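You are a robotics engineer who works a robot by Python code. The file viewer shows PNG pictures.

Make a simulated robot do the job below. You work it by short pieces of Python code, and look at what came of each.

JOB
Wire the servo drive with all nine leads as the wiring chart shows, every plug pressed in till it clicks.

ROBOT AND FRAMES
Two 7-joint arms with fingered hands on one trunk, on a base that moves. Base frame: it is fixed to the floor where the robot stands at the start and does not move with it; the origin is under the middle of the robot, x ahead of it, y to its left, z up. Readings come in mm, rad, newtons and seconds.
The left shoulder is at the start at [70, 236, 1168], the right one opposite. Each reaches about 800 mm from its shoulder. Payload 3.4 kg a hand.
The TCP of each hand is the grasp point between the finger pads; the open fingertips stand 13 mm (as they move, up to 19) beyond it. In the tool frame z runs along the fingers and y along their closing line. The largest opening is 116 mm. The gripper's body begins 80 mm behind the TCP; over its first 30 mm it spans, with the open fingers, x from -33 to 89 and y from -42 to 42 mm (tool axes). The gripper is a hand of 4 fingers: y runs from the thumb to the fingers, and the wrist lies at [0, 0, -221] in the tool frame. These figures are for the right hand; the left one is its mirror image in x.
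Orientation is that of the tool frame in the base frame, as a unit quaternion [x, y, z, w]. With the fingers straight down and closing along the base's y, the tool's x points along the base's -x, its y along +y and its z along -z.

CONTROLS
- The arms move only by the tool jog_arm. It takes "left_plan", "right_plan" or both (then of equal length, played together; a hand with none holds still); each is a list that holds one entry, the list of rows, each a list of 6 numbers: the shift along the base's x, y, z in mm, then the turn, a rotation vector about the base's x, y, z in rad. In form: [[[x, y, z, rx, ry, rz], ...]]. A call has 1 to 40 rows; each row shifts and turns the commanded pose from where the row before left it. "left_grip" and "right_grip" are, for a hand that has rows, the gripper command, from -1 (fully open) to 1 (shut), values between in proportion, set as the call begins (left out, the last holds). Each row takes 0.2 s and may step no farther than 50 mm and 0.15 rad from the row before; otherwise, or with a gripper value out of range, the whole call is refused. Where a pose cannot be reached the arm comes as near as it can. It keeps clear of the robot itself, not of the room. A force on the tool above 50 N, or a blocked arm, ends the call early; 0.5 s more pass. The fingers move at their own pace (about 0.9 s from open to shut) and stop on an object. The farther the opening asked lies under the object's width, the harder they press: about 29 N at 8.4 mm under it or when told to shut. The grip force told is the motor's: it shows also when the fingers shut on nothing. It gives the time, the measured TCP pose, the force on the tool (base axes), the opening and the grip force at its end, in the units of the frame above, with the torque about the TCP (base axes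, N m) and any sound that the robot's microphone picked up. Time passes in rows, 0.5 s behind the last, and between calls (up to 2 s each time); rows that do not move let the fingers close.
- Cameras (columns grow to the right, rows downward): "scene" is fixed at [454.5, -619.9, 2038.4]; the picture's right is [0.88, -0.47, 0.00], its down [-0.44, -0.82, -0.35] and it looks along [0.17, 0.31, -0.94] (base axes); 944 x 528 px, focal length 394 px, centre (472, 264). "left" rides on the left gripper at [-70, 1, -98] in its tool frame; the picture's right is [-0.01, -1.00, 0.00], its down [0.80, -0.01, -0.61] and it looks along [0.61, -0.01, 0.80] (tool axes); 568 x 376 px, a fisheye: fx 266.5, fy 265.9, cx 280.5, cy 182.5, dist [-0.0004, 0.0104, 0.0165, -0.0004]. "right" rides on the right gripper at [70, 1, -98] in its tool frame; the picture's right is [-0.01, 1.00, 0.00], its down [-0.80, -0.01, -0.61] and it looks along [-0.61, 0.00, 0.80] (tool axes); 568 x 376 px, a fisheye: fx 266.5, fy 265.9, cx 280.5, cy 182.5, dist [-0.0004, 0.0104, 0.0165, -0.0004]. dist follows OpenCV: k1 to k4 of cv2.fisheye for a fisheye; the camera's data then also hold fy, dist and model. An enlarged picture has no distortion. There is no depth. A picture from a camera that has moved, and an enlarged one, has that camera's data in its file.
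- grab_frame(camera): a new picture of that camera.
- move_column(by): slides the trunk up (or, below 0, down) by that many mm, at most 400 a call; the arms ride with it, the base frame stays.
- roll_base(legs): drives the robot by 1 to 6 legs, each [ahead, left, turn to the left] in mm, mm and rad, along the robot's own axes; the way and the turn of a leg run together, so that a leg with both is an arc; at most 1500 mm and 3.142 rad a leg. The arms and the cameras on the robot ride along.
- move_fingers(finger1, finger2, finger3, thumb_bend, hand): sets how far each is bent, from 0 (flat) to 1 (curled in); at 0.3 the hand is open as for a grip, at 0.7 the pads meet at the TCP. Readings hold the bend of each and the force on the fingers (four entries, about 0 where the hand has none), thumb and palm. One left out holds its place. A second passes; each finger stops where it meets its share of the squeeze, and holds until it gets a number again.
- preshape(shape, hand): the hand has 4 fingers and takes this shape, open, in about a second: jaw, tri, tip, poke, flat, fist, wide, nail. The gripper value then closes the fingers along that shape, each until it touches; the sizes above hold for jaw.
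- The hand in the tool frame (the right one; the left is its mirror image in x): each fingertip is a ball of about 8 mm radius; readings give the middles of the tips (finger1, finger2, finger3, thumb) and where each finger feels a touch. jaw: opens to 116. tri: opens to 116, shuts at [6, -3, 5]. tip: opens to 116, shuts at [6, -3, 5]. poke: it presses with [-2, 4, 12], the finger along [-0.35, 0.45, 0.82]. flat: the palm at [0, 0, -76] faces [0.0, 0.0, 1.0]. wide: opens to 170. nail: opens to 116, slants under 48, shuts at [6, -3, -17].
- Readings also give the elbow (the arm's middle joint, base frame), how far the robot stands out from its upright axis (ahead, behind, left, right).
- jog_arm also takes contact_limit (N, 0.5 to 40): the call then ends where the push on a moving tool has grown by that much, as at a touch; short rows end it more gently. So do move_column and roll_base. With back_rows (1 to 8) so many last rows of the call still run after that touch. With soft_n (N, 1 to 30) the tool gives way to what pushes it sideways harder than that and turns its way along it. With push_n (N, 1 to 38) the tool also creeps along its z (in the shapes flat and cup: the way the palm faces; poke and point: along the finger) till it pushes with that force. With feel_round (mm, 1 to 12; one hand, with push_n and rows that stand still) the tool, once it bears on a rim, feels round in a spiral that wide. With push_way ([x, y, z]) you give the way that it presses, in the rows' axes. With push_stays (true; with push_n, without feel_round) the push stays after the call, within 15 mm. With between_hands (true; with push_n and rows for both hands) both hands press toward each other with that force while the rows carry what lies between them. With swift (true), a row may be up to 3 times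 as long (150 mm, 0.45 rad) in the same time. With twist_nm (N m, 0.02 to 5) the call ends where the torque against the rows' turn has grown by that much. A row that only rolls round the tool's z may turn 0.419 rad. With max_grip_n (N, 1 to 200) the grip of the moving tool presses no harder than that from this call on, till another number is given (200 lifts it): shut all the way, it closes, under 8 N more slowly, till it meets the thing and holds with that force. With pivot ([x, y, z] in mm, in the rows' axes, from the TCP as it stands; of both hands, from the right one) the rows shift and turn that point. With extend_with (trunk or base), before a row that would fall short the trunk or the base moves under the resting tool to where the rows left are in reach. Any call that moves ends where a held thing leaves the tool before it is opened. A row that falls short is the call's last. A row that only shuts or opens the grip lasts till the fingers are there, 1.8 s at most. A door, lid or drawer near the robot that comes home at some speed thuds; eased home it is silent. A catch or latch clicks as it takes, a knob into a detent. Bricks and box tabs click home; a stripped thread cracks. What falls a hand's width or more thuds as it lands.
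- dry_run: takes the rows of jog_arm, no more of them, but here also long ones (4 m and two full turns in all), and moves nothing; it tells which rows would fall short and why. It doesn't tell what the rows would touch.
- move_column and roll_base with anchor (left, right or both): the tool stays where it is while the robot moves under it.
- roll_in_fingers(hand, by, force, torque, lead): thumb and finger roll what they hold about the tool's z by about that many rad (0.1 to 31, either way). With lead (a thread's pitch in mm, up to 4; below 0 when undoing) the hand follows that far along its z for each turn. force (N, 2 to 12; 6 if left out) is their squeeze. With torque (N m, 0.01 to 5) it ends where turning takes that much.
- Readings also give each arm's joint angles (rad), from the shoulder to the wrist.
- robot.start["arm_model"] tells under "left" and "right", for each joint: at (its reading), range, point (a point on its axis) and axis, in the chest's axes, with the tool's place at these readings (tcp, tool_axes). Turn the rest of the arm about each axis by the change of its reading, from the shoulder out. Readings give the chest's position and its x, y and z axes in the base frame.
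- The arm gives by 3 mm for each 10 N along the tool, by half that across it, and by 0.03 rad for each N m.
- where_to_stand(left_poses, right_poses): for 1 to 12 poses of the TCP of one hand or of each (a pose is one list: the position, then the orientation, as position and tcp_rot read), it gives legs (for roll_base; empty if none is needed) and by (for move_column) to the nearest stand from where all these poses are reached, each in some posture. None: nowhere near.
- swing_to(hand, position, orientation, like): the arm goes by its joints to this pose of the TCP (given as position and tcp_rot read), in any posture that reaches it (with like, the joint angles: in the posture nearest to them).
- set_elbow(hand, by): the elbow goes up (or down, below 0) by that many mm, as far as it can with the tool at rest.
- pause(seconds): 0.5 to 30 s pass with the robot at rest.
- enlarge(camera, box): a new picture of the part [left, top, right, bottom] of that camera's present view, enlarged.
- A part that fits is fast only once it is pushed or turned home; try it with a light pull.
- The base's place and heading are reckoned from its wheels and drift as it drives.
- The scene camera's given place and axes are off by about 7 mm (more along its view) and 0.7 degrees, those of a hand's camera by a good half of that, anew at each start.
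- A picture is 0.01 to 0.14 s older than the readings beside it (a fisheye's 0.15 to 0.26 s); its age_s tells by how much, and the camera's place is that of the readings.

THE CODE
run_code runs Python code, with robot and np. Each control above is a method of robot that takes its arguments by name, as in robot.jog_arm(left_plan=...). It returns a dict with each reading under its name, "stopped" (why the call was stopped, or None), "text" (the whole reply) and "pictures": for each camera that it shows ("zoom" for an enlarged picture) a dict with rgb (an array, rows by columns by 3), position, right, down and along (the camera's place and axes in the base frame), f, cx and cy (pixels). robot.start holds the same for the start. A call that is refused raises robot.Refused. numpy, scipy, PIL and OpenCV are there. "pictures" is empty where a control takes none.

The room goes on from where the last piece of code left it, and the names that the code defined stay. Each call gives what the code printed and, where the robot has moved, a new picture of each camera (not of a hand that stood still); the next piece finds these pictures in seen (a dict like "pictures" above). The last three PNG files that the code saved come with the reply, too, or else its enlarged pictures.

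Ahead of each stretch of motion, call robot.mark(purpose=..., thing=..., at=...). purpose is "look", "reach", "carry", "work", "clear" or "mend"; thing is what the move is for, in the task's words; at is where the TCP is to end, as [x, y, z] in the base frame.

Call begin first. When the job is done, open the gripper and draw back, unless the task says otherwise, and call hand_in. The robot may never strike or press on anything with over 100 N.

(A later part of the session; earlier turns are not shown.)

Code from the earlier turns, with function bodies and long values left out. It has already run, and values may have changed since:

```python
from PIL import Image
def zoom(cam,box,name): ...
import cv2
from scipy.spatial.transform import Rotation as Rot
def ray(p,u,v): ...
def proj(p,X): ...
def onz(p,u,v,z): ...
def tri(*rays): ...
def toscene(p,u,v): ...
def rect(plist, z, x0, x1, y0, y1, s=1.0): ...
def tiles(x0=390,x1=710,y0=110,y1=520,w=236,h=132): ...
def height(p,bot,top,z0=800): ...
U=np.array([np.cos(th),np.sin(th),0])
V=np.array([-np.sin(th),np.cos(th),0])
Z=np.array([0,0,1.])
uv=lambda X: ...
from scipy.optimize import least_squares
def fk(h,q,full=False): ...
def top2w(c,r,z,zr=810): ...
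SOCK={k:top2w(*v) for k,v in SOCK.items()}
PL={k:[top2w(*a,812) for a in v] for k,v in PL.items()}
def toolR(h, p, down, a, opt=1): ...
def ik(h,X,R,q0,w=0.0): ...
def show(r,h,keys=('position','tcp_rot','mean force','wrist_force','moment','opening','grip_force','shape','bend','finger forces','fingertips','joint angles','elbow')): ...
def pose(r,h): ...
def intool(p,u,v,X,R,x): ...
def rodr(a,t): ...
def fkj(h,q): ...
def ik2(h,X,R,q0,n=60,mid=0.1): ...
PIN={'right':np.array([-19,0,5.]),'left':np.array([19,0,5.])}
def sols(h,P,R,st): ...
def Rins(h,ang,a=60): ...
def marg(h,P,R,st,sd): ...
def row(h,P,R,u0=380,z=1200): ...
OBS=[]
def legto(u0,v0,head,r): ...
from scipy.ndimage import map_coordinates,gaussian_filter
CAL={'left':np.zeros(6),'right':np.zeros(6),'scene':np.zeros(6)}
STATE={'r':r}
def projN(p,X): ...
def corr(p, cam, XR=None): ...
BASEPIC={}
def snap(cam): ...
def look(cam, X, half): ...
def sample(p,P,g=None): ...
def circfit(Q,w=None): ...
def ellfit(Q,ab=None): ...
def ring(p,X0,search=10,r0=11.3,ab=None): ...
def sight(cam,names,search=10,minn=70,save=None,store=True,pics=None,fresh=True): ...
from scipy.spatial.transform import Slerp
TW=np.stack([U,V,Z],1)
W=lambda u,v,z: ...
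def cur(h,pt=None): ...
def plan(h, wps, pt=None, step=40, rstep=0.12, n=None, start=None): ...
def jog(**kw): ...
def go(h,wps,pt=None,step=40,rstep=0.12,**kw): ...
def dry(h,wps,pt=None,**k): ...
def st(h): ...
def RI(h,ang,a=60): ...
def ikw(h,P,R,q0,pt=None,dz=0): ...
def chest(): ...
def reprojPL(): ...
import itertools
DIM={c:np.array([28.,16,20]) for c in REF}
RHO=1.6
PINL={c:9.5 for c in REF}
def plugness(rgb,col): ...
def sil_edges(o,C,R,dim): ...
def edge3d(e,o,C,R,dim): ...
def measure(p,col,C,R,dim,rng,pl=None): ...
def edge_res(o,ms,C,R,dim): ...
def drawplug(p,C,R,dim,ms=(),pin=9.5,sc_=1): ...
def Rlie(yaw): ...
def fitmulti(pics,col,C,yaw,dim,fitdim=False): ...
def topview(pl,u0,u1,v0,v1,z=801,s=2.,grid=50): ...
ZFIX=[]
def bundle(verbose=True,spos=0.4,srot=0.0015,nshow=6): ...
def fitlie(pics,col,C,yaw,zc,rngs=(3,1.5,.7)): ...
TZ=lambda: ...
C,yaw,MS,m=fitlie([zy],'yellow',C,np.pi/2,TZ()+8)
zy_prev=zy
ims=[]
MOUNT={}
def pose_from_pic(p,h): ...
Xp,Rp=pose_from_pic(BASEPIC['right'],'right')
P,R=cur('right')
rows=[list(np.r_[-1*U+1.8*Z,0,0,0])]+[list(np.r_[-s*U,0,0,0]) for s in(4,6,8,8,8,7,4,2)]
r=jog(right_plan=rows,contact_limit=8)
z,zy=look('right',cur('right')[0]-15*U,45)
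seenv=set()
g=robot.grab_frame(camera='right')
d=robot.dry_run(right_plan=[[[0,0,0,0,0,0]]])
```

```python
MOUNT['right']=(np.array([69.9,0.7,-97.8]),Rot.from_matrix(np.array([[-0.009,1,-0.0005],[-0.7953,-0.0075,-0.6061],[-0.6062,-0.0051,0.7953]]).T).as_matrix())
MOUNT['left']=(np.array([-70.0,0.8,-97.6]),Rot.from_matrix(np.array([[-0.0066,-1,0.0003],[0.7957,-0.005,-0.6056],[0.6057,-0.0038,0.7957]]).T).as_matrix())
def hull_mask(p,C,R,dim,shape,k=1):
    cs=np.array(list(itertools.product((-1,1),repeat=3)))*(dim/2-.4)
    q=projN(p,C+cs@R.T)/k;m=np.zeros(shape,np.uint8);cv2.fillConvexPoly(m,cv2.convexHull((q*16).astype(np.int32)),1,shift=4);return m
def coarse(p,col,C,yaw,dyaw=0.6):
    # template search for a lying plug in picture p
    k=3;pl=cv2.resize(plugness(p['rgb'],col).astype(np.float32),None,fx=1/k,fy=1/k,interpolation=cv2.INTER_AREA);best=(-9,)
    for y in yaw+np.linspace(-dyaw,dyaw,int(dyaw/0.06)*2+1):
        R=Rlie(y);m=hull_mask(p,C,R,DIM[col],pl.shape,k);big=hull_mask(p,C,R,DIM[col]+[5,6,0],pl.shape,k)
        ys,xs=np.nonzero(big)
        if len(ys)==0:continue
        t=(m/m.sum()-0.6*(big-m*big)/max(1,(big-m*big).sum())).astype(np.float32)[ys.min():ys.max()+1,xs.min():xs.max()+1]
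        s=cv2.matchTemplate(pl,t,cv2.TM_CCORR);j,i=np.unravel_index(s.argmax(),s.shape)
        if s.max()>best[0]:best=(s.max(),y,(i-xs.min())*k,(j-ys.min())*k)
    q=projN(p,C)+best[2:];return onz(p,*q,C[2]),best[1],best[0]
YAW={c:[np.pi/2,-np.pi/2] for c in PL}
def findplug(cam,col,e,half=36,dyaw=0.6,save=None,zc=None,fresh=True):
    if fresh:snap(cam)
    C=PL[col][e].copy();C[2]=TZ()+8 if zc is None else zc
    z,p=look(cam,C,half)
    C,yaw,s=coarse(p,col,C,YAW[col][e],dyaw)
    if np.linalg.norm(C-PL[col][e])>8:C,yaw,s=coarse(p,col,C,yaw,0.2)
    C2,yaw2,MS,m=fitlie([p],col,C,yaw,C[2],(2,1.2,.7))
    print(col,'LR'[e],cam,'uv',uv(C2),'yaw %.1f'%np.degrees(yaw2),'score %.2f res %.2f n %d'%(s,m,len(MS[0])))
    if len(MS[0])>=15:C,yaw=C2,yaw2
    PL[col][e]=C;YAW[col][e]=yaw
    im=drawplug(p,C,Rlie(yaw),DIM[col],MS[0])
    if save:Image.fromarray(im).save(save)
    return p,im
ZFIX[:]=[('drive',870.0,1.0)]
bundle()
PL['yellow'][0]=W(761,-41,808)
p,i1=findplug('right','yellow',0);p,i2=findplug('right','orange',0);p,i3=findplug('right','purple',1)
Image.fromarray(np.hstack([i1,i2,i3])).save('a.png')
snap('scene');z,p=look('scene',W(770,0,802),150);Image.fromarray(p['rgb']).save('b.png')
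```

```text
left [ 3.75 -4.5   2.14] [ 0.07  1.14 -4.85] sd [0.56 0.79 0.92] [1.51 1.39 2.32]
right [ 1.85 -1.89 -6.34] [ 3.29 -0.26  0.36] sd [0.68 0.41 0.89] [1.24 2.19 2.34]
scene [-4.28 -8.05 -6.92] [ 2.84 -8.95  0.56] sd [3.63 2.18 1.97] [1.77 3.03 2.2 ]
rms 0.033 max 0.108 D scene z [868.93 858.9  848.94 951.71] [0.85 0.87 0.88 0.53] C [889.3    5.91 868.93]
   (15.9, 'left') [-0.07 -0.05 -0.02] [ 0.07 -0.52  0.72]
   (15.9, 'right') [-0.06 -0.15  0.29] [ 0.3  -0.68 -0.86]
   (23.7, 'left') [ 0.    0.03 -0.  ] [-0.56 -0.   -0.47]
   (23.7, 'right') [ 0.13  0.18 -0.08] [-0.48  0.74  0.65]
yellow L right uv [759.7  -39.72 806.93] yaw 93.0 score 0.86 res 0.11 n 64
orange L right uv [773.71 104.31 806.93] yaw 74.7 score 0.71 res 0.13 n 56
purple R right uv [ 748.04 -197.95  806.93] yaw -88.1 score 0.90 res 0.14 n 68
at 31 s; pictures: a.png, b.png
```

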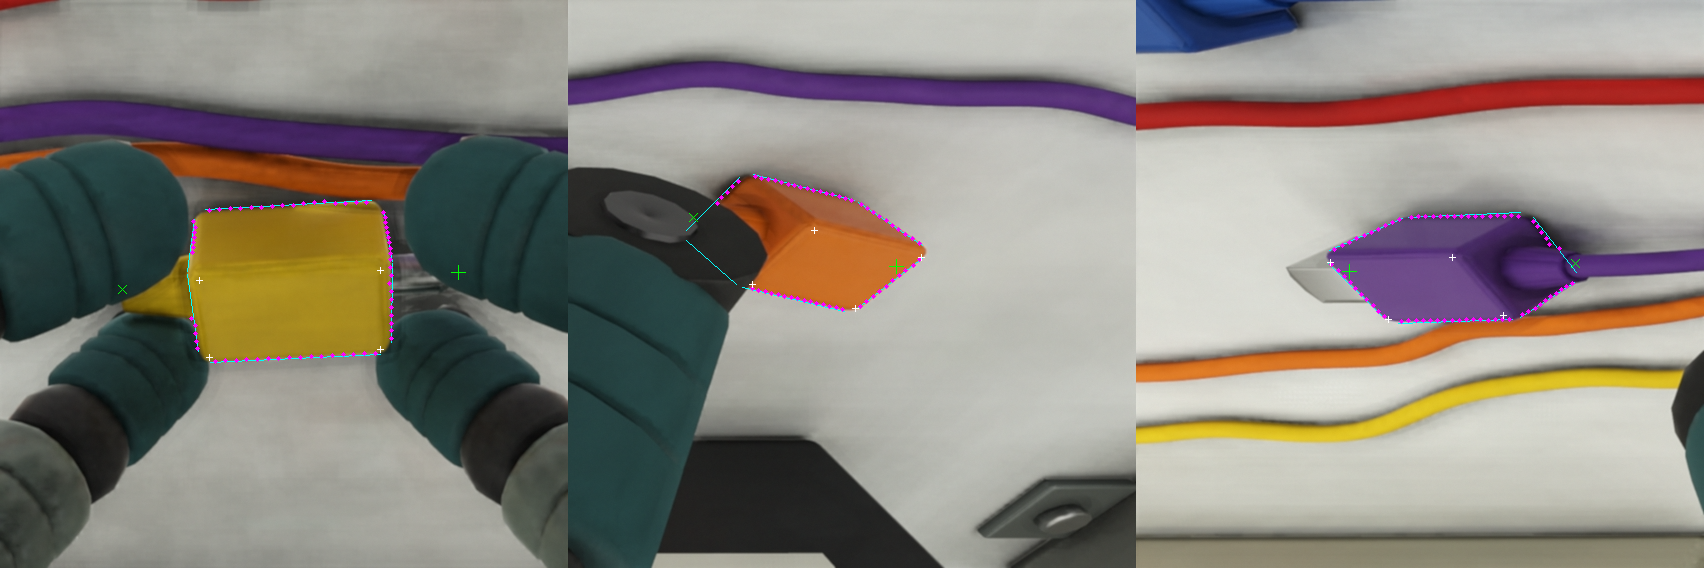

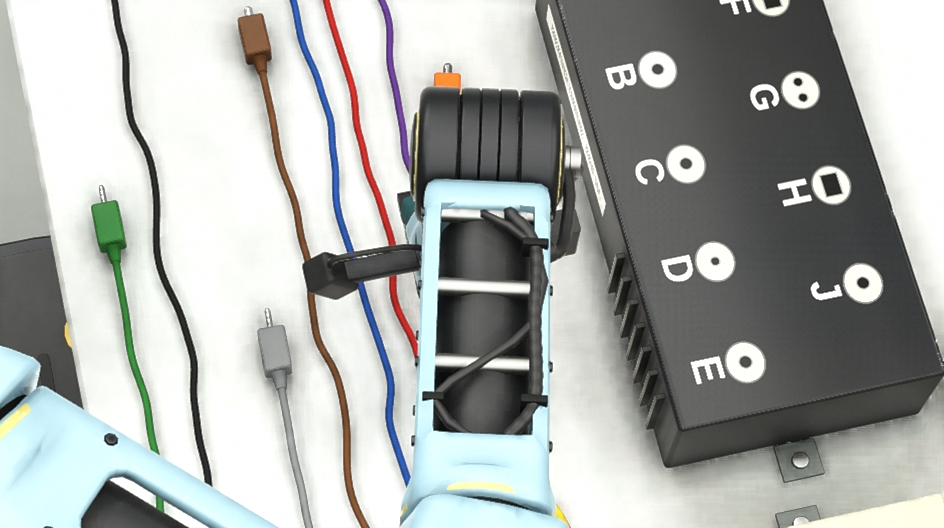

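```python
AA=60
def Rpick(h,yaw,a=None,roll=0):
    p=Rlie(yaw)[:,0];return Rot.from_rotvec(p*roll).as_matrix()@toolR(h,p,-Z,a or AA)
def grasp_pt(col,e,hgt=10.5,back=1.5):
    C=PL[col][e];return C-back*Rlie(YAW[col][e])[:,0]+(hgt-8)*Z
G=grasp_pt('yellow',0,12.5);Rg=Rpick('right',YAW['yellow'][0]);P,R=cur('right')
wp=[(P+3*U+25*Z,R),(G-15*U-15*V+75*Z,Rpick('right',np.radians(135),30)),(G-10*V+40*Z,Rg)]
dry('right',wp+[(G,Rg)])
robot.mark(purpose='reach',thing='yellow lead',at=list(G-Rg@PIN['right']))
r=go('right',wp);st('right')
r=robot.move_fingers(hand='right',finger2=0.605,finger3=0.605);STATE['r']=r;st('right');print(r['right_fingertips'])
p,i1=findplug('right','yellow',0,save='a.png')
o=sight('right',['A','B','C','D','F','G','PEDAL','MOTOR','ENCODER'],7,save='b.png')
```

```text
19 rows: every row is in reach
right fingertips at the last pose, as now bent (base frame): [[739.0, -246.0, 856.0], [740.0, -247.0, 813.0], [701.0, -237.0, 812.0], [702.0, -238.0, 857.0]]
t 35.1 right pinch uv [757.93 -52.18 850.75] z [-0.04  0.86 -0.5 ] y [1.   0.05 0.  ] F [0.  0.  1.4] q [ 0.97  1.32 -1.51  1.92  2.47 -0.85 -0.14] elbow [ 533.57 -386.79 1117.9 ] chest 1169.3
t 35.9 right pinch uv [757.89 -52.08 850.75] z [-0.04  0.86 -0.5 ] y [1.   0.05 0.  ] F [ 0.01 -0.07  0.28] q [ 0.97  1.33 -1.51  1.92  2.48 -0.85 -0.14] elbow [ 532.85 -384.92 1116.6 ] chest 1169.3
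[[19.1, 18.4, -16.6], [-19.3, 22.4, 4.4], [-18.5, -22.5, 4.6], [18.7, -19.4, -18.6]]
yellow L right uv [764.24 -39.   806.93] yaw 96.0 score 0.83 res 0.09 n 65
right A d(uv) [0.02 3.66] r 10.20 11.28 n 90 sd 0.03
right B d(uv) [0.22 3.17] r 10.23 11.20 n 90 sd 0.02
right C d(uv) [0.4  2.68] r 10.23 11.23 n 90 sd 0.03
right D d(uv) [0.74 2.02] r 10.24 11.27 n 90 sd 0.03
right F d(uv) [0.91 3.57] r 10.16 11.25 n 90 sd 0.03
right G d(uv) [1.22 3.09] r 10.16 11.25 n 90 sd 0.02
at 36 s; pictures: scene, right, a.png, b.png
```

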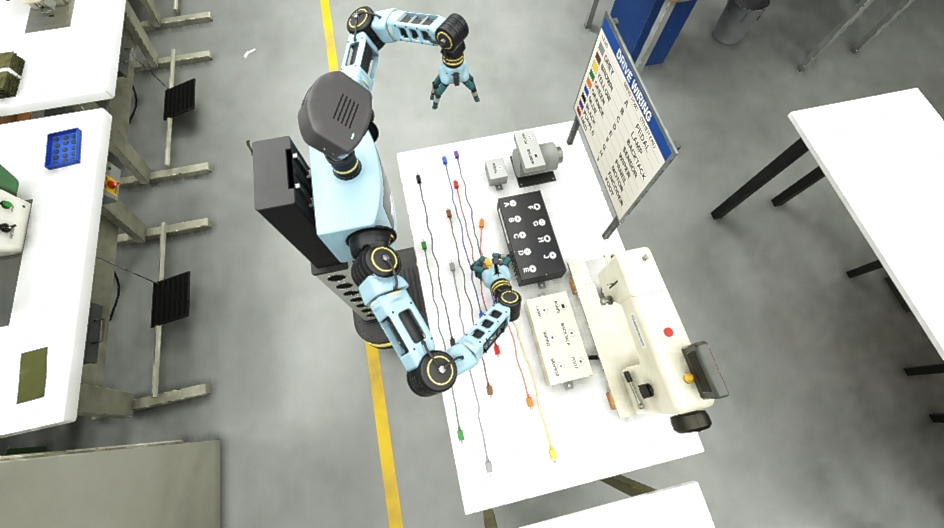

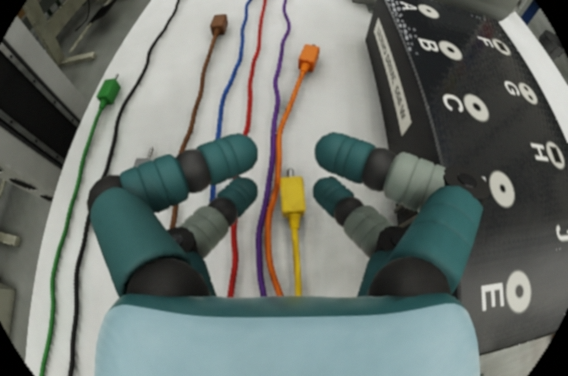

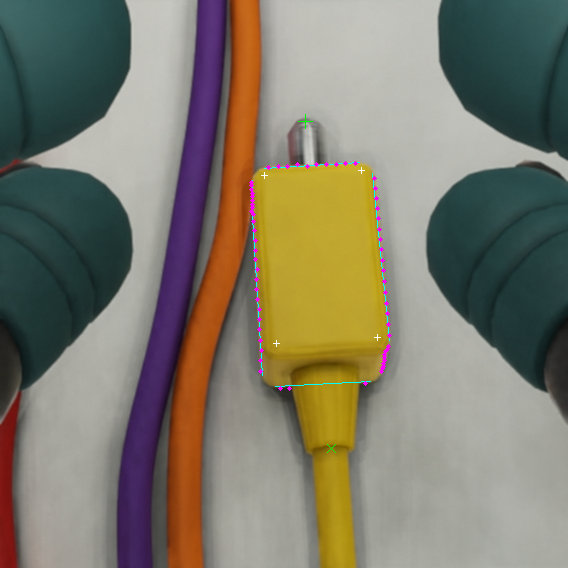

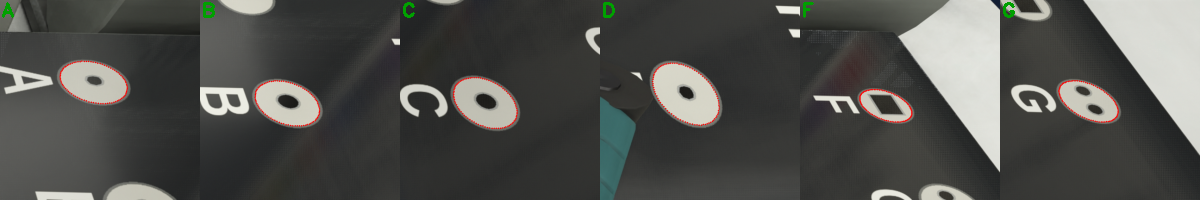

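```python
bundle(spos=0.8)
p,i1=findplug('right','yellow',0,fresh=False)
x,MS,m=fitmulti([p],'yellow',PL['yellow'][0],YAW['yellow'][0],DIM['yellow']);print('free z',uv(x[:3]),np.degrees(x[3]),m)
def cur(h,pt=None):
    # mean of the pose reading and of the pose behind the last picture, if that is of the same rest
    X,R=pose(STATE['r'],h);pt=PIN[h] if pt is None else pt
    if PICT.get(h)==STATE['r']['time']:
        Xp,Rp=pose_from_pic(BASEPIC[h],h);X=Xp;R=Rp
    return X+R@pt,R
PICT={}
def snap(cam):
    BASEPIC[cam]=robot.grab_frame(camera=cam)['pictures'][cam];PICT[cam]=STATE['r']['time'];return BASEPIC[cam]
snap('right');print(uv(cur('right')[0]))
G=grasp_pt('yellow',0,12.5)-2.5*U;Rg=Rpick('right',np.radians(95))
r=go('right',[(G+15*Z,Rg),(G,Rg)],step=8,contact_limit=3);st('right');print(r['right_finger forces'],r.get('right_touch'),uv(G))
p,i1=findplug('right','yellow',0,save='a.png',half=30);print(uv(cur('right')[0]))
x,MS,m=fitmulti([p],'yellow',PL['yellow'][0],YAW['yellow'][0],DIM['yellow']);print('free z',uv(x[:3]),np.degrees(x[3]),m)
```

```text
left [ 3.67 -3.94  1.45] [-0.03  1.11 -5.41] sd [0.79 0.96 1.02] [1.54 1.47 2.05]
right [ 1.68 -1.67 -6.66] [3.2  0.76 0.55] sd [0.6  0.4  0.77] [1.19 1.37 1.75]
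scene [-3.18 -8.06 -5.82] [ 3.04 -8.02  1.1 ] sd [3.52 2.11 2.  ] [1.79 2.99 1.78]
rms 0.029 max 0.064 BACKTACK scene z [869.58 859.49 849.6  952.03] [0.75 0.77 0.79 0.51] C [889.01   6.36 869.58]
   (15.9, 'left') [-0.5  -0.16 -0.04] [ 0.09 -0.56  0.73]
   (15.9, 'right') [-0.14 -0.    0.88] [ 0.12 -0.75 -0.22]
   (23.7, 'left') [ 0.04  0.31 -0.03] [-0.59 -0.02 -0.45]
   (23.7, 'right') [0.12 0.47 0.25] [-0.94  0.46  0.72]
   (35.9, 'right') [ 0.48 -0.62 -0.73] [ 0.41  0.32 -0.9 ]
yellow L right uv [764.42 -39.4  807.58] yaw 95.8 score 0.85 res 0.05 n 65
free z [764.38 -39.79 808.57] 95.57375456754895 0.044733978977087085
[758.94 -52.97 851.49]
t 38.2 right pinch uv [763.04 -39.8  812.72] z [-0.08  0.86 -0.5 ] y [ 1.    0.09 -0.  ] F [-0.47  0.18  0.5 ] q [ 0.99  1.21 -1.61  1.8   2.51 -0.83 -0.23] elbow [ 556.22 -368.84 1093.3 ] chest 1165.0
[0.0, 0.1, 0.0, 0.1, 0.0, 0.0] None [762.07 -40.89 812.08]
yellow L right uv [763.85 -40.83 807.58] yaw 95.6 score 0.84 res 0.05 n 65
[761.47 -39.93 811.35]
free z [763.83 -40.51 806.76] 95.53832877894062 0.03154709174229242
at 38 s; pictures: scene, right, a.png
```

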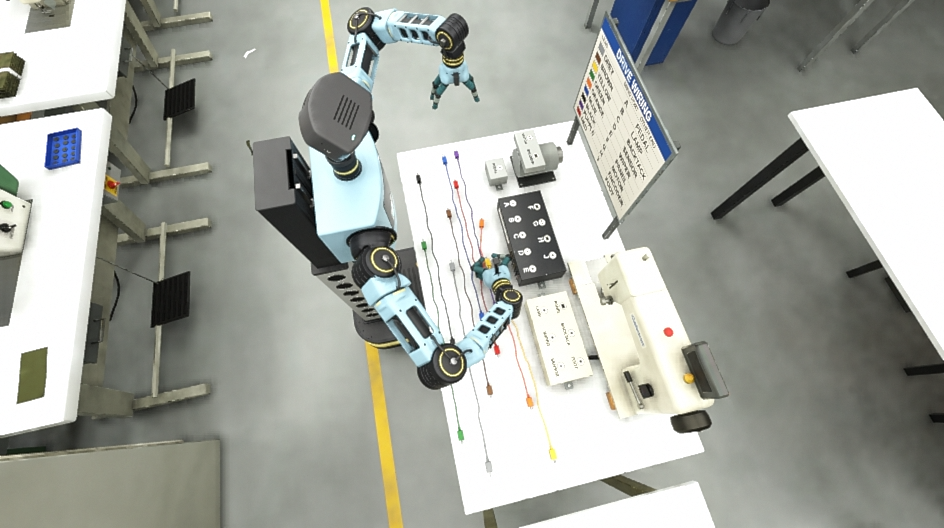

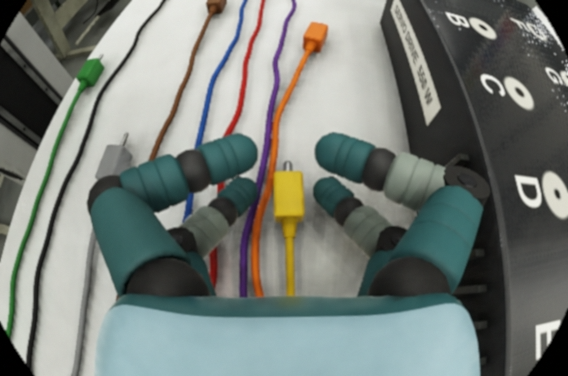

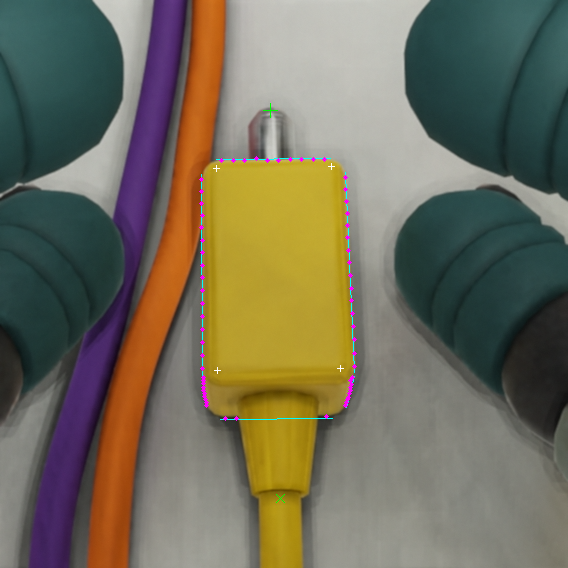

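```python
def fingers(h,b):
    r=robot.move_fingers(hand=h,finger2=b,finger3=b);STATE['r']=r
    print('t',r['time'],r['stopped'],'ff',r[h+'_finger forces'],'tips',r[h+'_fingertips'][1:3],'touch',r.get(h+'_touch'),'grip',r[h+'_grip_force'],'F',TW.T@np.array(r[h+'_mean force']))
    return r
r=fingers('right',0.72)
p,i1=findplug('right','yellow',0,save='a.png',half=30);print(uv(cur('right')[0]))
x,MS,m=fitmulti([p],'yellow',PL['yellow'][0],YAW['yellow'][0],DIM['yellow']);print('free z',uv(x[:3]),np.degrees(x[3]),m)
```

```text
t 39.1 None ff [0.0, 6.5, 6.4, 0.0, 0.0, 0.0] tips [[-20.1, 14.8, 5.7], [-19.2, -13.8, 6.3]] touch [None, [-18.6, 8.9, 5.3], [-19.3, -7.3, 6.1], None] grip 6.4 F [ 0.03 -0.28  0.26]
yellow L right uv [762.6  -40.   807.58] yaw 95.4 score 0.85 res 0.14 n 65
[761.52 -40.38 811.7 ]
free z [762.61 -40.53 808.91] 95.47694341460424 0.04850232793025255
at 39 s; pictures: scene, a.png
```

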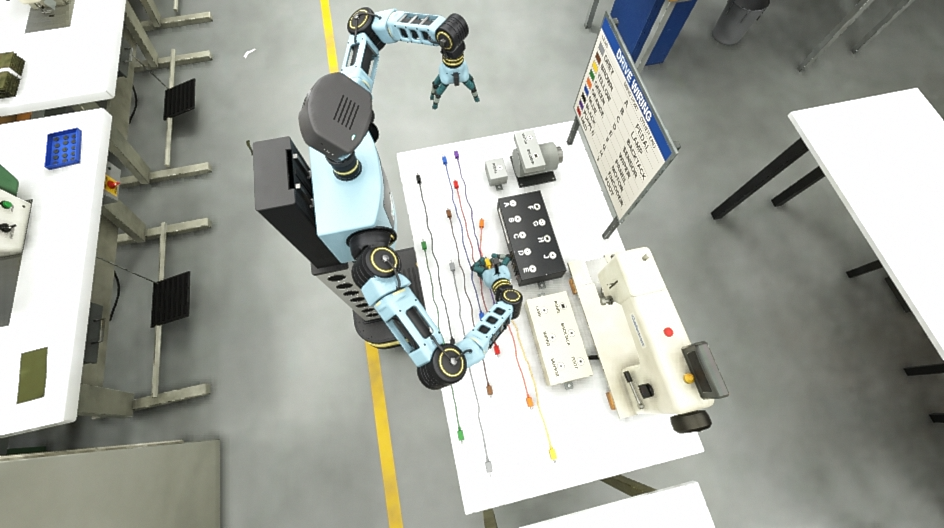

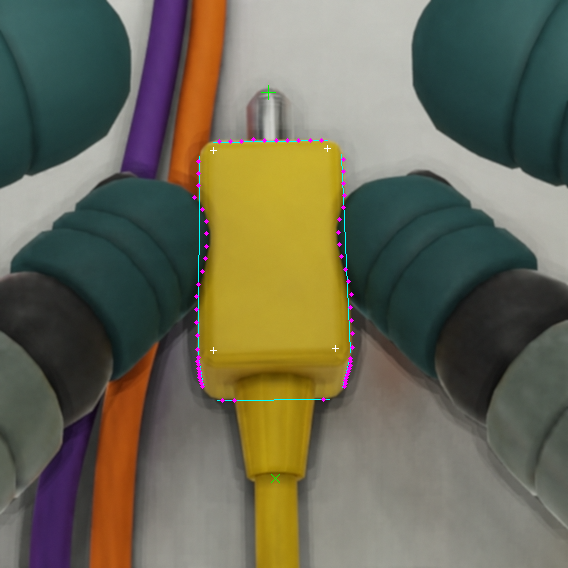

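```python
r=fingers('right',0.8);print(r['right_bend'])
p,i1=findplug('right','yellow',0,save='a.png',half=30);print(uv(cur('right')[0]))
x,MS,m=fitmulti([p],'yellow',PL['yellow'][0],YAW['yellow'][0],DIM['yellow']);print('free z',uv(x[:3]),np.degrees(x[3]),m)
```

```text
t 40.0 None ff [0.1, 9.3, 9.4, 0.0, 0.1, 0.0] tips [[-19.4, 13.6, 5.9], [-19.2, -13.8, 6.3]] touch [None, [-19.1, 9.7, 6.0], [-19.2, -7.3, 5.8], None] grip 9.0 F [-0.19 -0.56  1.25]
[0.67, 0.65, 0.67, 0.48]
yellow L right uv [762.63 -39.79 807.58] yaw 95.3 score 0.85 res 0.16 n 63
[761.45 -40.31 811.59]
free z [762.66 -40.31 808.84] 95.33670895059355 0.05347626530557714
at 40 s; pictures: scene, a.png
```

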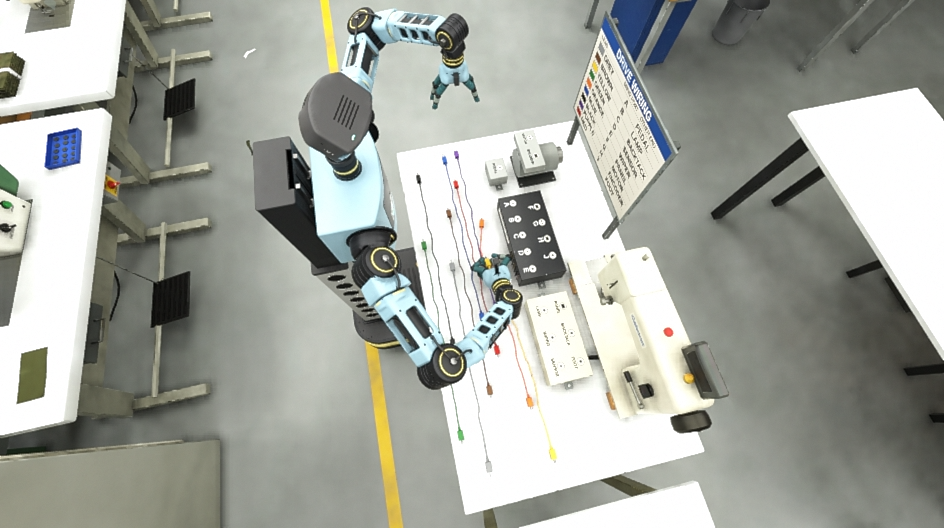

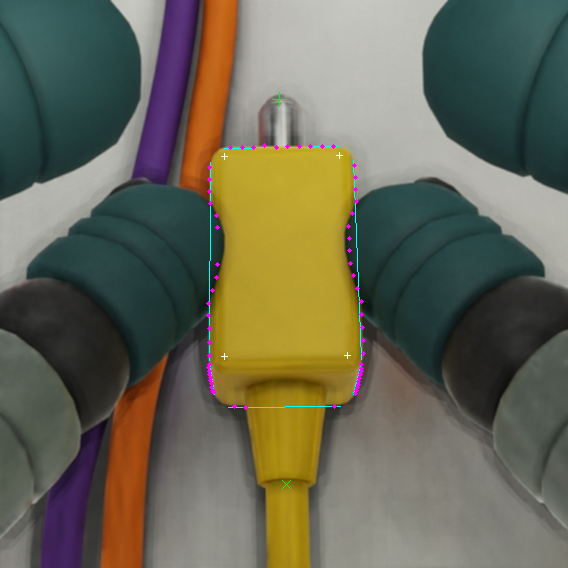

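```python
HELD={}
def fithand(h,save=None,half=26,fresh=True,srot=(.05,.15,.05),rngs=(2,1,.6),sc_=1,verbose=True):
    H=HELD[h];col=H['col'];dim=DIM[col]
    if fresh:snap(h)
    X,R=pose_from_pic(BASEPIC[h],h)
    z,p=look(h,X+R@(H['C']+4*H['R'][:,0]),half);pl=plugness(p['rgb'],col)
    C0=X+R@H['C'];R0=R@H['R'];Pn=X+R@PIN[h];x=np.zeros(6)
    def ps(y):
        D=R0@Rot.from_rotvec(y[3:]).as_matrix()@R0.T;return Pn+D@(C0-Pn)+R0@y[:3],D@R0
    for rng in rngs:
        C,Rr=ps(x);ms=measure(p,col,C,Rr,dim,rng,pl)
        tp=[projN(p,X+R@(PIN[h]+[0,s*14.5,1])) for s in(-1,1)];rr=9.3*p['f']/np.linalg.norm(Pn-p['position'])
        ms=[m for m in ms if min(np.linalg.norm(m[2]-t) for t in tp)>rr]
        f=lambda y:np.r_[edge_res(p['position'],ms,*ps(y),dim),0.08*y[:3]/[2,2,1.2],0.08*y[3:]/np.array(srot)]
        s=least_squares(f,x,loss='soft_l1',f_scale=0.08);x=s.x
    C,Rr=ps(x);H['C']=R.T@(C-X);H['R']=R.T@Rr;H['p']=p;H['XR']=(X,R)
    if verbose:print('in hand',col,'shift',x[:3],'turn deg',np.degrees(x[3:]),'res %.3f n %d'%(np.median(np.abs(s.fun)),len(ms)),'| pinch in plug',H['R'].T@(PIN[h]-H['C']),'a %.1f'%np.degrees(np.arcsin(H['R'][2,0])),'axis',TW.T@Rr[:,0])
    im=drawplug(p,C,Rr,dim,ms,PINL[col],sc_)
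    if save:Image.fromarray(im).save(save)
    return im
def take(h,col,e):
    X,R=pose_from_pic(BASEPIC[h],h);C=PL[col][e]
    HELD[h]=dict(col=col,C=R.T@(C-X),R=R.T@Rlie(YAW[col][e]))
def tip_t(h):H=HELD[h];return H['C']+H['R'][:,0]*(DIM[H['col']][0]/2+PINL[H['col']])
def Rplug(ang):
    pp=TW@np.array([np.cos(np.radians(ang)),np.sin(np.radians(ang)),0]);return np.stack([-Z,np.cross(pp,-Z),pp],1)
def Rtool(h,ang):return Rplug(ang)@HELD[h]['R'].T
take('right','yellow',0);im=fithand('right',fresh=False,srot=(.02,.01,.05))
S=SOCK['BACKTACK'];Rt=Rtool('right',135);tp=tip_t('right');P,R=cur('right',tp)
Rm=Slerp([0,1],Rot.from_matrix([R,Rt]))([0.6]).as_matrix()[0]
wp=[(P+50*Z-5*U,R),(W(830,-200,925),Rm),(S+45*Z-10*U+10*V,Rt),(S+10*Z,Rt)]
dry('right',wp,tp,step=30)
robot.mark(purpose='carry',thing='yellow lead to BACKTACK',at=list(S-Rt@tp))
r=go('right',wp,tp,step=30);st('right');print(r['right_finger forces'])
im2=fithand('right');Image.fromarray(np.hstack([im,im2])).save('a.png')
```

```text
in hand yellow shift [-0.7   0.02  1.4 ] turn deg [ 0.02 -1.81 -0.08] res 0.026 n 47 | pinch in plug [0.25 1.2  2.59] a 58.2 axis [-0.09  1.    0.03]
19 rows: every row is in reach
right fingertips at the last pose, as now bent (base frame): [[820.0, -523.0, 891.0], [837.0, -565.0, 892.0], [814.0, -578.0, 892.0], [786.0, -542.0, 892.0]]
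t 44.4 right pinch uv [ 946.63 -329.95  893.5 ] z [ 0.37 -0.37 -0.85] y [0.71 0.7  0.  ] F [-0.4   0.31  0.7 ] q [ 1.41  1.18 -1.65  1.73  0.91 -1.27 -0.07] elbow [ 581.84 -368.83 1143.2 ] chest 1166.8
[0.0, 8.9, 8.9, 0.0, 0.0, 0.0]
in hand yellow shift [ 1.09  0.03 -1.77] turn deg [-0.37 -0.84 -0.53] res 0.023 n 46 | pinch in plug [-0.81  1.15  4.37] a 57.3 axis [-0.01  0.02 -1.  ]
at 44 s; pictures: scene, right, a.png
```

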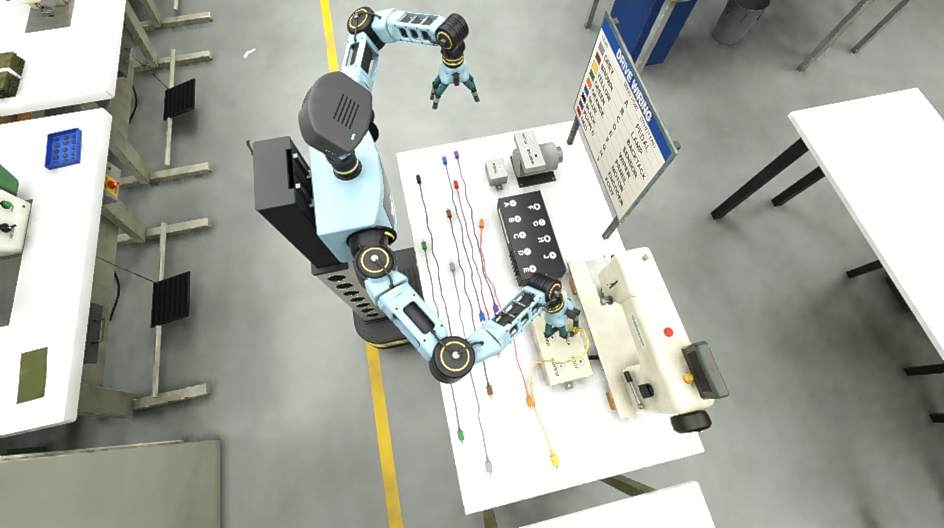

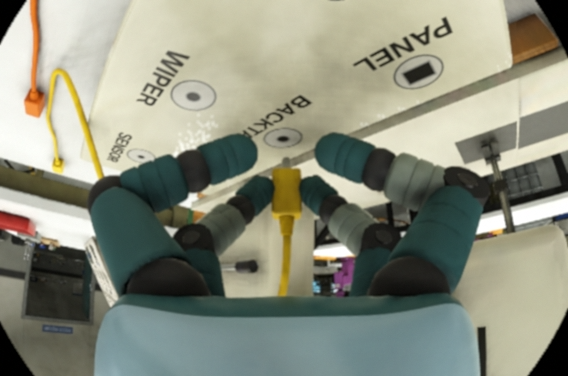

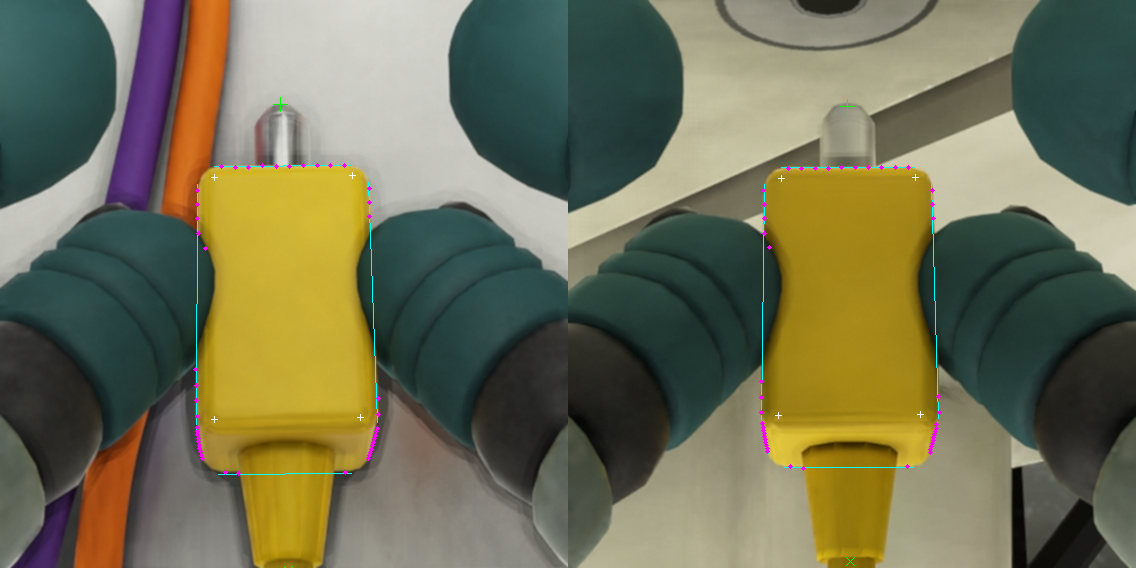

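```python
def measure(p,col,C,R,dim,rng,pl=None):
    if pl is None:pl=plugness(p['rgb'],col)
    if 'fl' not in p:p['fl']=gaussian_filter(p['rgb'].astype(float),(0.5,0.5,0))
    o=p['position'];out=[];H,Wd=pl.shape
    mmpp=np.linalg.norm(C-o)/p['f'];w=max(0.3,2.6*mmpp,1.3*np.linalg.norm(C-o)/(6*(394 if np.linalg.norm(C-o)>900 else 266)));nw=int(w/0.04)
    for e in sil_edges(o,C,R,dim):
        M,t,n,h=edge3d(e,o,C,R,dim)
        for s in np.linspace(-h+.6,h-.6,int(h*1.5)+3):
            P=M+t*s+n*RHO;ds=np.arange(-rng-2*w-.1,rng+2*w+.1,0.04);q=projN(p,P+ds[:,None]*n)
            if q.min()<1 or q[:,0].max()>Wd-2 or q[:,1].max()>H-2:continue
            v=map_coordinates(pl,[q[:,1],q[:,0]],order=1);d=-gaussian_filter(np.gradient(v),2.5)
            k=(d*(1-0.3*(ds/(rng+.5))**2))[2*nw:-2*nw].argmax()+2*nw
            if v[k-nw-2]-v[k+nw+1]<0.4:continue
            c=np.stack([map_coordinates(p['fl'][...,i],[q[:,1],q[:,0]],order=1) for i in range(3)],1)
            g=np.linalg.norm(gaussian_filter(np.gradient(c,axis=0),(1.5,0)),axis=1)
            k=k-nw+1+(g[k-nw+1:k+nw]).argmax()
            dc=c[k+nw]-c[k-nw]
            if np.linalg.norm(dc)<12:continue
            a=(c[k-nw:k+nw+1]-c[k-nw])@dc/(dc@dc);i=np.nonzero((a[:-1]<.5)&(a[1:]>=.5))[0]
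            if len(i)==0:continue
            i=i[np.abs(i-nw).argmin()];fr=(0.5-a[i])/(a[i+1]-a[i]);qq=q[k-nw+i]*(1-fr)+q[k-nw+i+1]*fr
            out.append((e,ray(p,*qq)[1],qq))
    return out
o=sight('right',['BACKTACK','WIPER','PANEL','SENSOR'],6,save='b.png',minn=60)
snap('scene');z,ps=look('scene',SOCK['BACKTACK']+15*Z,45)
X,R=HELD['right']['XR'];H=HELD['right']
Image.fromarray(drawplug(ps,X+R@H['C'],R@H['R'],DIM['yellow'])).save('c.png')
# size with the new edge finder, from earlier pictures of the lying yellow plug
pr=[zy_prev]
print(uv(X+R@tip_t('right')),uv(SOCK['BACKTACK']))
im=fithand('right',save='a.png',fresh=False,half=34,sc_=2)
```

```text
right BACKTACK d(uv) [-3.79  2.03] r 9.92 10.91 n 70 sd 0.03
right WIPER d(uv) [-2.8   2.08] r 9.90 10.90 n 90 sd 0.02
right PANEL d(uv) [-3.81  0.49] r 9.94 10.91 n 90 sd 0.02
right SENSOR d(uv) [-2.7   3.74] r 9.90 10.90 n 78 sd 0.04
[ 949.14 -333.14  869.76] [ 948.68 -333.49  859.49]
in hand yellow shift [ 0.32 -0.02 -0.51] turn deg [ 0.04  1.   -0.22] res 0.027 n 56 | pinch in plug [-1.14  1.17  4.88] a 58.3 axis [ 0.01  0.01 -1.  ]
at 44 s; pictures: b.png, c.png, a.png
```

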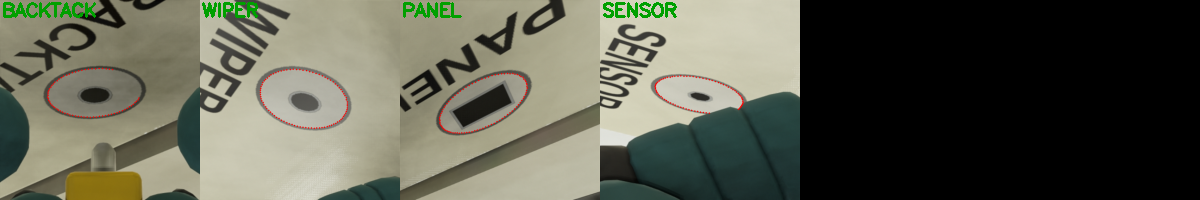

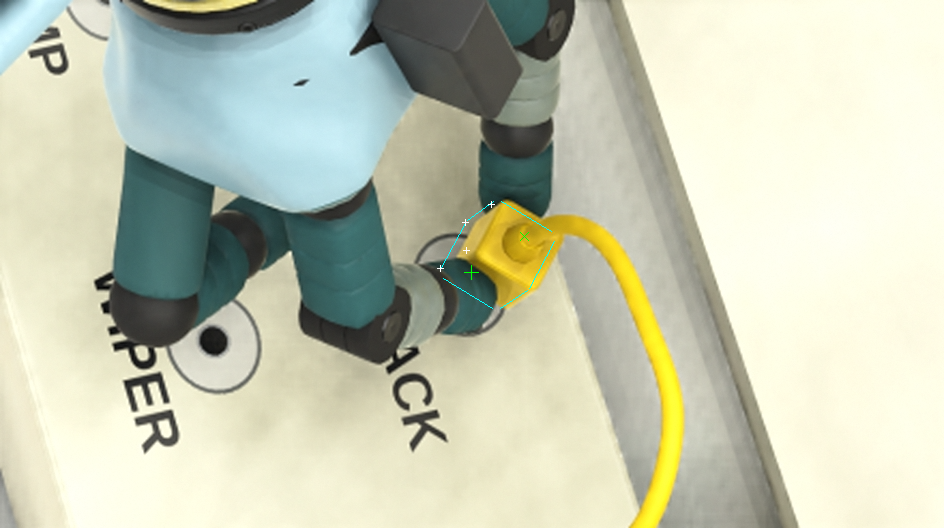

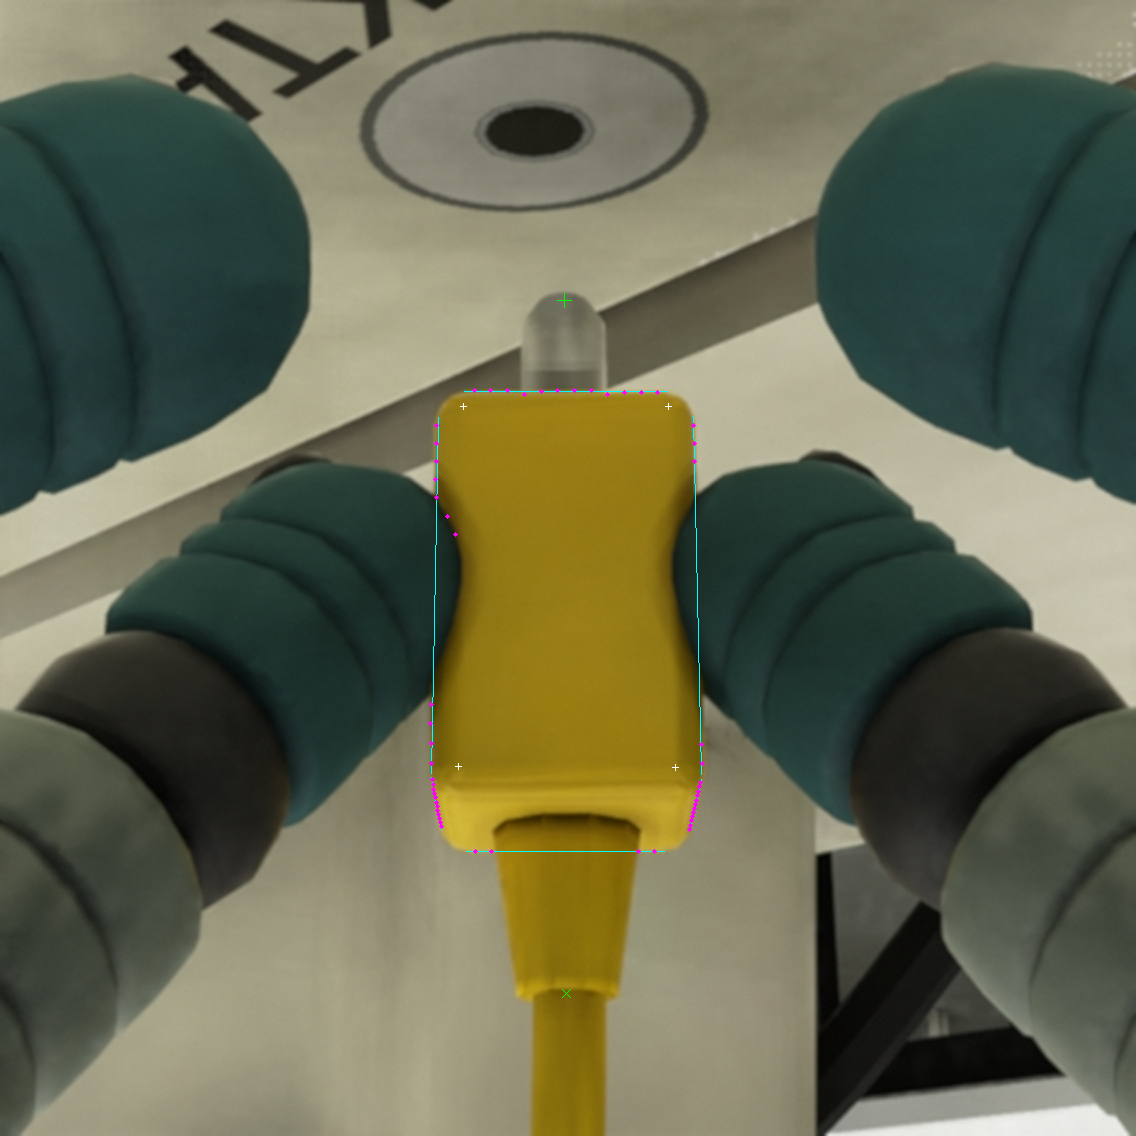

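```python
def locate(h,obs,rr=None,verbose=True):
    # correction (rotation about TCP, shift) that puts this picture's camera right relative to the sockets
    X,R=pose_from_pic(BASEPIC[h],h);c=CAL[h];Rw=R@Rot.from_rotvec(c[3:]).as_matrix()@R.T
    O=[(o['o']+R@c[:3],Rw@o['d'],SOCK[n],o['ang'],o['n']) for n,o in obs.items()]
    def f(y):
        D=Rot.from_rotvec(y[3:]);out=[y[:3]/2.5,y[3:]/0.002]
        for o,d,S,ang,n in O:
            o2=X+y[:3]+D.apply(o-X);out.append(np.cross(S-o2,D.apply(d))/(0.07 if n>=70 else 0.15))
            if rr:out.append([(ang*np.linalg.norm(S-o2)-rr)/(0.03 if n>=70 else 0.08)])
        return np.concatenate(out)
    s=least_squares(f,np.zeros(6),loss='soft_l1',f_scale=2.5);y=s.x;D=Rot.from_rotvec(y[3:]).as_matrix()
    sd=np.sqrt(np.diag(np.linalg.inv(s.jac.T@s.jac)))
    if verbose:print('locate: pose off by',TW.T@y[:3],TW.T@y[3:]*1000,'sd',sd[:3],'ring r',[round(ang*np.linalg.norm(S-(X+y[:3]+D@(o-X))),3) for o,d,S,ang,n in O],'res',[round(float(np.linalg.norm(np.cross(S-(X+y[:3]+D@(o-X)),D@d))),2) for o,d,S,ang,n in O])
    return X+y[:3],D@R,(X,y[:3],D)
def moved(p,T):
    X,t,D=T;q=dict(p);q['position']=X+t+D@(p['position']-X)
    for k in('right','down','along'):q[k]=D@p[k]
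    return q
Xt,Rt_,T=locate('right',o)
ph=moved(HELD['right']['p'],T);H=HELD['right']
def fit6(pics,col,C0,R0,dim0,wdim=0.0,rngs=(2,1,.6),excl=None):
    x=np.r_[np.zeros(6),dim0];pls=[plugness(p['rgb'],col) for p in pics]
    ps_=lambda y:(C0+y[:3],R0@Rot.from_rotvec(y[3:6]).as_matrix(),y[6:])
    for rng in rngs:
        MS=[measure(p,col,*ps_(x),rng,pl) for p,pl in zip(pics,pls)]
        if excl is not None:MS=[[m for m in ms if all(np.linalg.norm(np.cross(E-p['position'],m[1]))>9.3 for E in excl)] for p,ms in zip(pics,MS)]
        f=lambda y:np.r_[np.concatenate([edge_res(p['position'],ms,*ps_(y))*(1 if np.linalg.norm(C0-p['position'])<900 else 0.5) for p,ms in zip(pics,MS)]),(y[6:]-dim0)*(wdim or 30),y[3:6]*1.0,y[:3]*.01]
        s=least_squares(f,x,loss='soft_l1',f_scale=0.08);x=s.x
    return ps_(x),MS,np.median(np.abs(s.fun))
ex=[Xt+Rt_@(PIN['right']+[0,s*14.5,1]) for s in(-1,1)]
for wd in(0,0.3):
    (C,Rp,dm),MS,m=fit6([ph,ps],'yellow',Xt+Rt_@H['C'],Rt_@H['R'],np.array([26,16,16.]),wd,excl=ex)
    print('dims',dm,'tip-sock',uv(C+Rp[:,0]*22.5-SOCK['BACKTACK']),'axis',TW.T@Rp[:,0],m,[len(k) for k in MS])
(C1,Rp1,dm1),MS1,m=fit6([ph],'yellow',Xt+Rt_@H['C'],Rt_@H['R'],np.array([26,16,16.]),0,excl=ex)
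print('hand only 26x16x16: tip-sock',uv(C1+Rp1[:,0]*22.5-SOCK['BACKTACK']),TW.T@Rp1[:,0],m)
print('hand only old dims',uv(Xt+Rt_@tip_t('right')-SOCK['BACKTACK']))
Image.fromarray(drawplug(ps,C,Rp,dm,MS[1])).save('a.png');Image.fromarray(drawplug(ph,C,Rp,dm,MS[0])).save('b.png')
```

```text
locate: pose off by [ 2.1  -0.28  1.45] [-0.52  0.77 -0.65] sd [0.08 0.08 0.07] ring r [np.float64(10.594), np.float64(10.587), np.float64(10.597), np.float64(10.591)] res [0.01, 0.04, 0.01, 0.02]
dims [26. 16. 16.] tip-sock [ 2.74 -0.17 11.58] axis [ 0.  0. -1.] 0.07125049263070521 [57, 44]
dims [25.65 15.65 15.85] tip-sock [ 2.79 -0.07 11.56] axis [ 0.    0.01 -1.  ] 0.024716427638515337 [57, 45]
hand only 26x16x16: tip-sock [ 5.19 -2.43 10.63] [ 0.03 -0.01 -1.  ] 0.02413190278981081
hand only old dims [ 3.25 -0.51 11.46]
at 44 s; pictures: a.png, b.png
```

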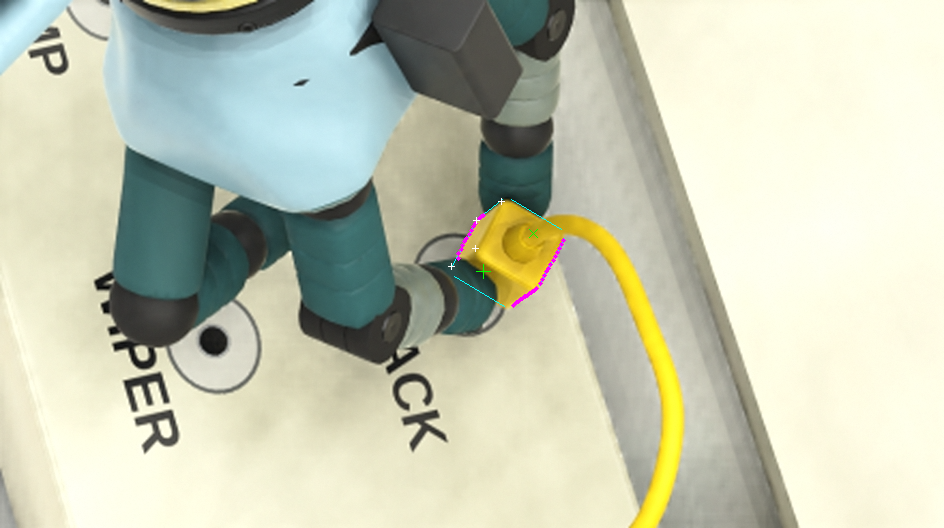

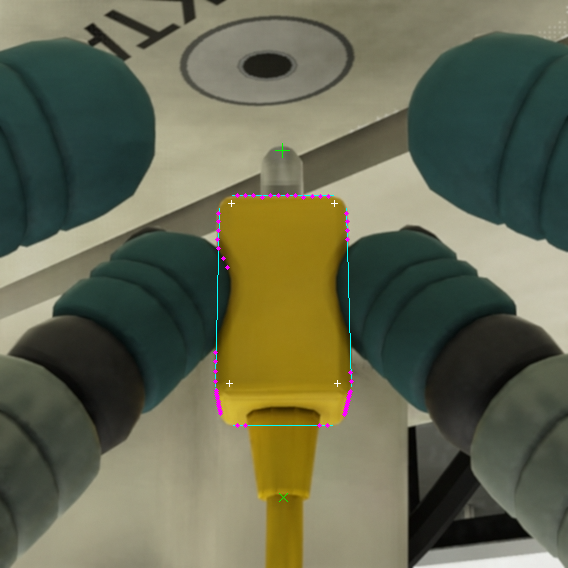

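```python
for c in DIM:DIM[c]=np.array([25.68,15.66,15.8])
RR=10.592
def offset(h,sock,others=(),save='a.png',search=6,store=False,srot=(.05,.1,.05),minn=55):
    ob=sight(h,[sock]+list(others),search,minn=minn,store=store)
    Xt,Rt_,T=locate(h,ob,RR)
    im=fithand(h,fresh=False,half=34,srot=srot)
    H=HELD[h];d=Xt+Rt_@tip_t(h)-SOCK[sock];Rp=Rt_@H['R']
    p=moved(H['p'],T)
    for P,c in((SOCK[sock],(255,0,0)),(SOCK[sock]+d*[1,1,0],(0,255,0))):cv2.drawMarker(im,tuple(int(round(v)) for v in projN(p,P)),c,cv2.MARKER_CROSS,12,1)
    Image.fromarray(im).save(save)
    print('OFFSET tip-%s uv'%sock,uv(d),'tilt deg',np.degrees(TW.T@Rp[:,0])[:2],'plug z dir %.1f'%np.degrees(np.arctan2(Rp[:,2]@V,Rp[:,2]@U)))
    H['d']=d;H['Rp']=Rp;H['T']=T;H['Rt']=Rt_;H['Xt']=Xt
    return d
def rel(h,d,n=1,w=(0,0,0),**kw):
    return jog(**{h+'_plan':[list(np.r_[np.array(d,float)/n,np.array(w,float)/n])]*n},**kw)
d=C+Rp[:,0]*22.5-SOCK['BACKTACK']
robot.mark(purpose='work',thing='yellow plug into BACKTACK',at=list(pose(STATE['r'],'right')[0]-d-9.5*Z))
r=rel('right',-d+2.5*Z,2);st('right')
d=offset('right','BACKTACK',['WIPER','PANEL'])
```

```text
t 45.4 right pinch uv [ 944.63 -331.75  884.  ] z [ 0.37 -0.37 -0.85] y [0.71 0.7  0.  ] F [ 0.15 -0.17 -0.4 ] q [ 1.4   1.19 -1.66  1.73  0.89 -1.25 -0.06] elbow [ 581.34 -368.55 1143.4 ] chest 1166.8
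right WIPER d(uv) [-2.4   0.89] r 10.02 11.02 n 87 sd 0.04
right PANEL d(uv) [-2.79  0.21] r 10.08 11.03 n 89 sd 0.03
locate: pose off by [ 2.11 -0.13  0.53] [-0.47  0.32 -0.15] sd [0.08 0.09 0.1 ] ring r [np.float64(10.591), np.float64(10.612)] res [0.01, 0.01]
in hand yellow shift [-0.42 -0.01  0.75] turn deg [ 0.08 -1.13  0.05] res 0.021 n 56 | pinch in plug [-0.74  1.18  4.12] a 57.2 axis [-0.01  0.02 -1.  ]
OFFSET tip-BACKTACK uv [ 0.08 -0.18  2.37] tilt deg [-0.32  1.22] plug z dir 135.0
at 45 s; pictures: scene, right, a.png
```

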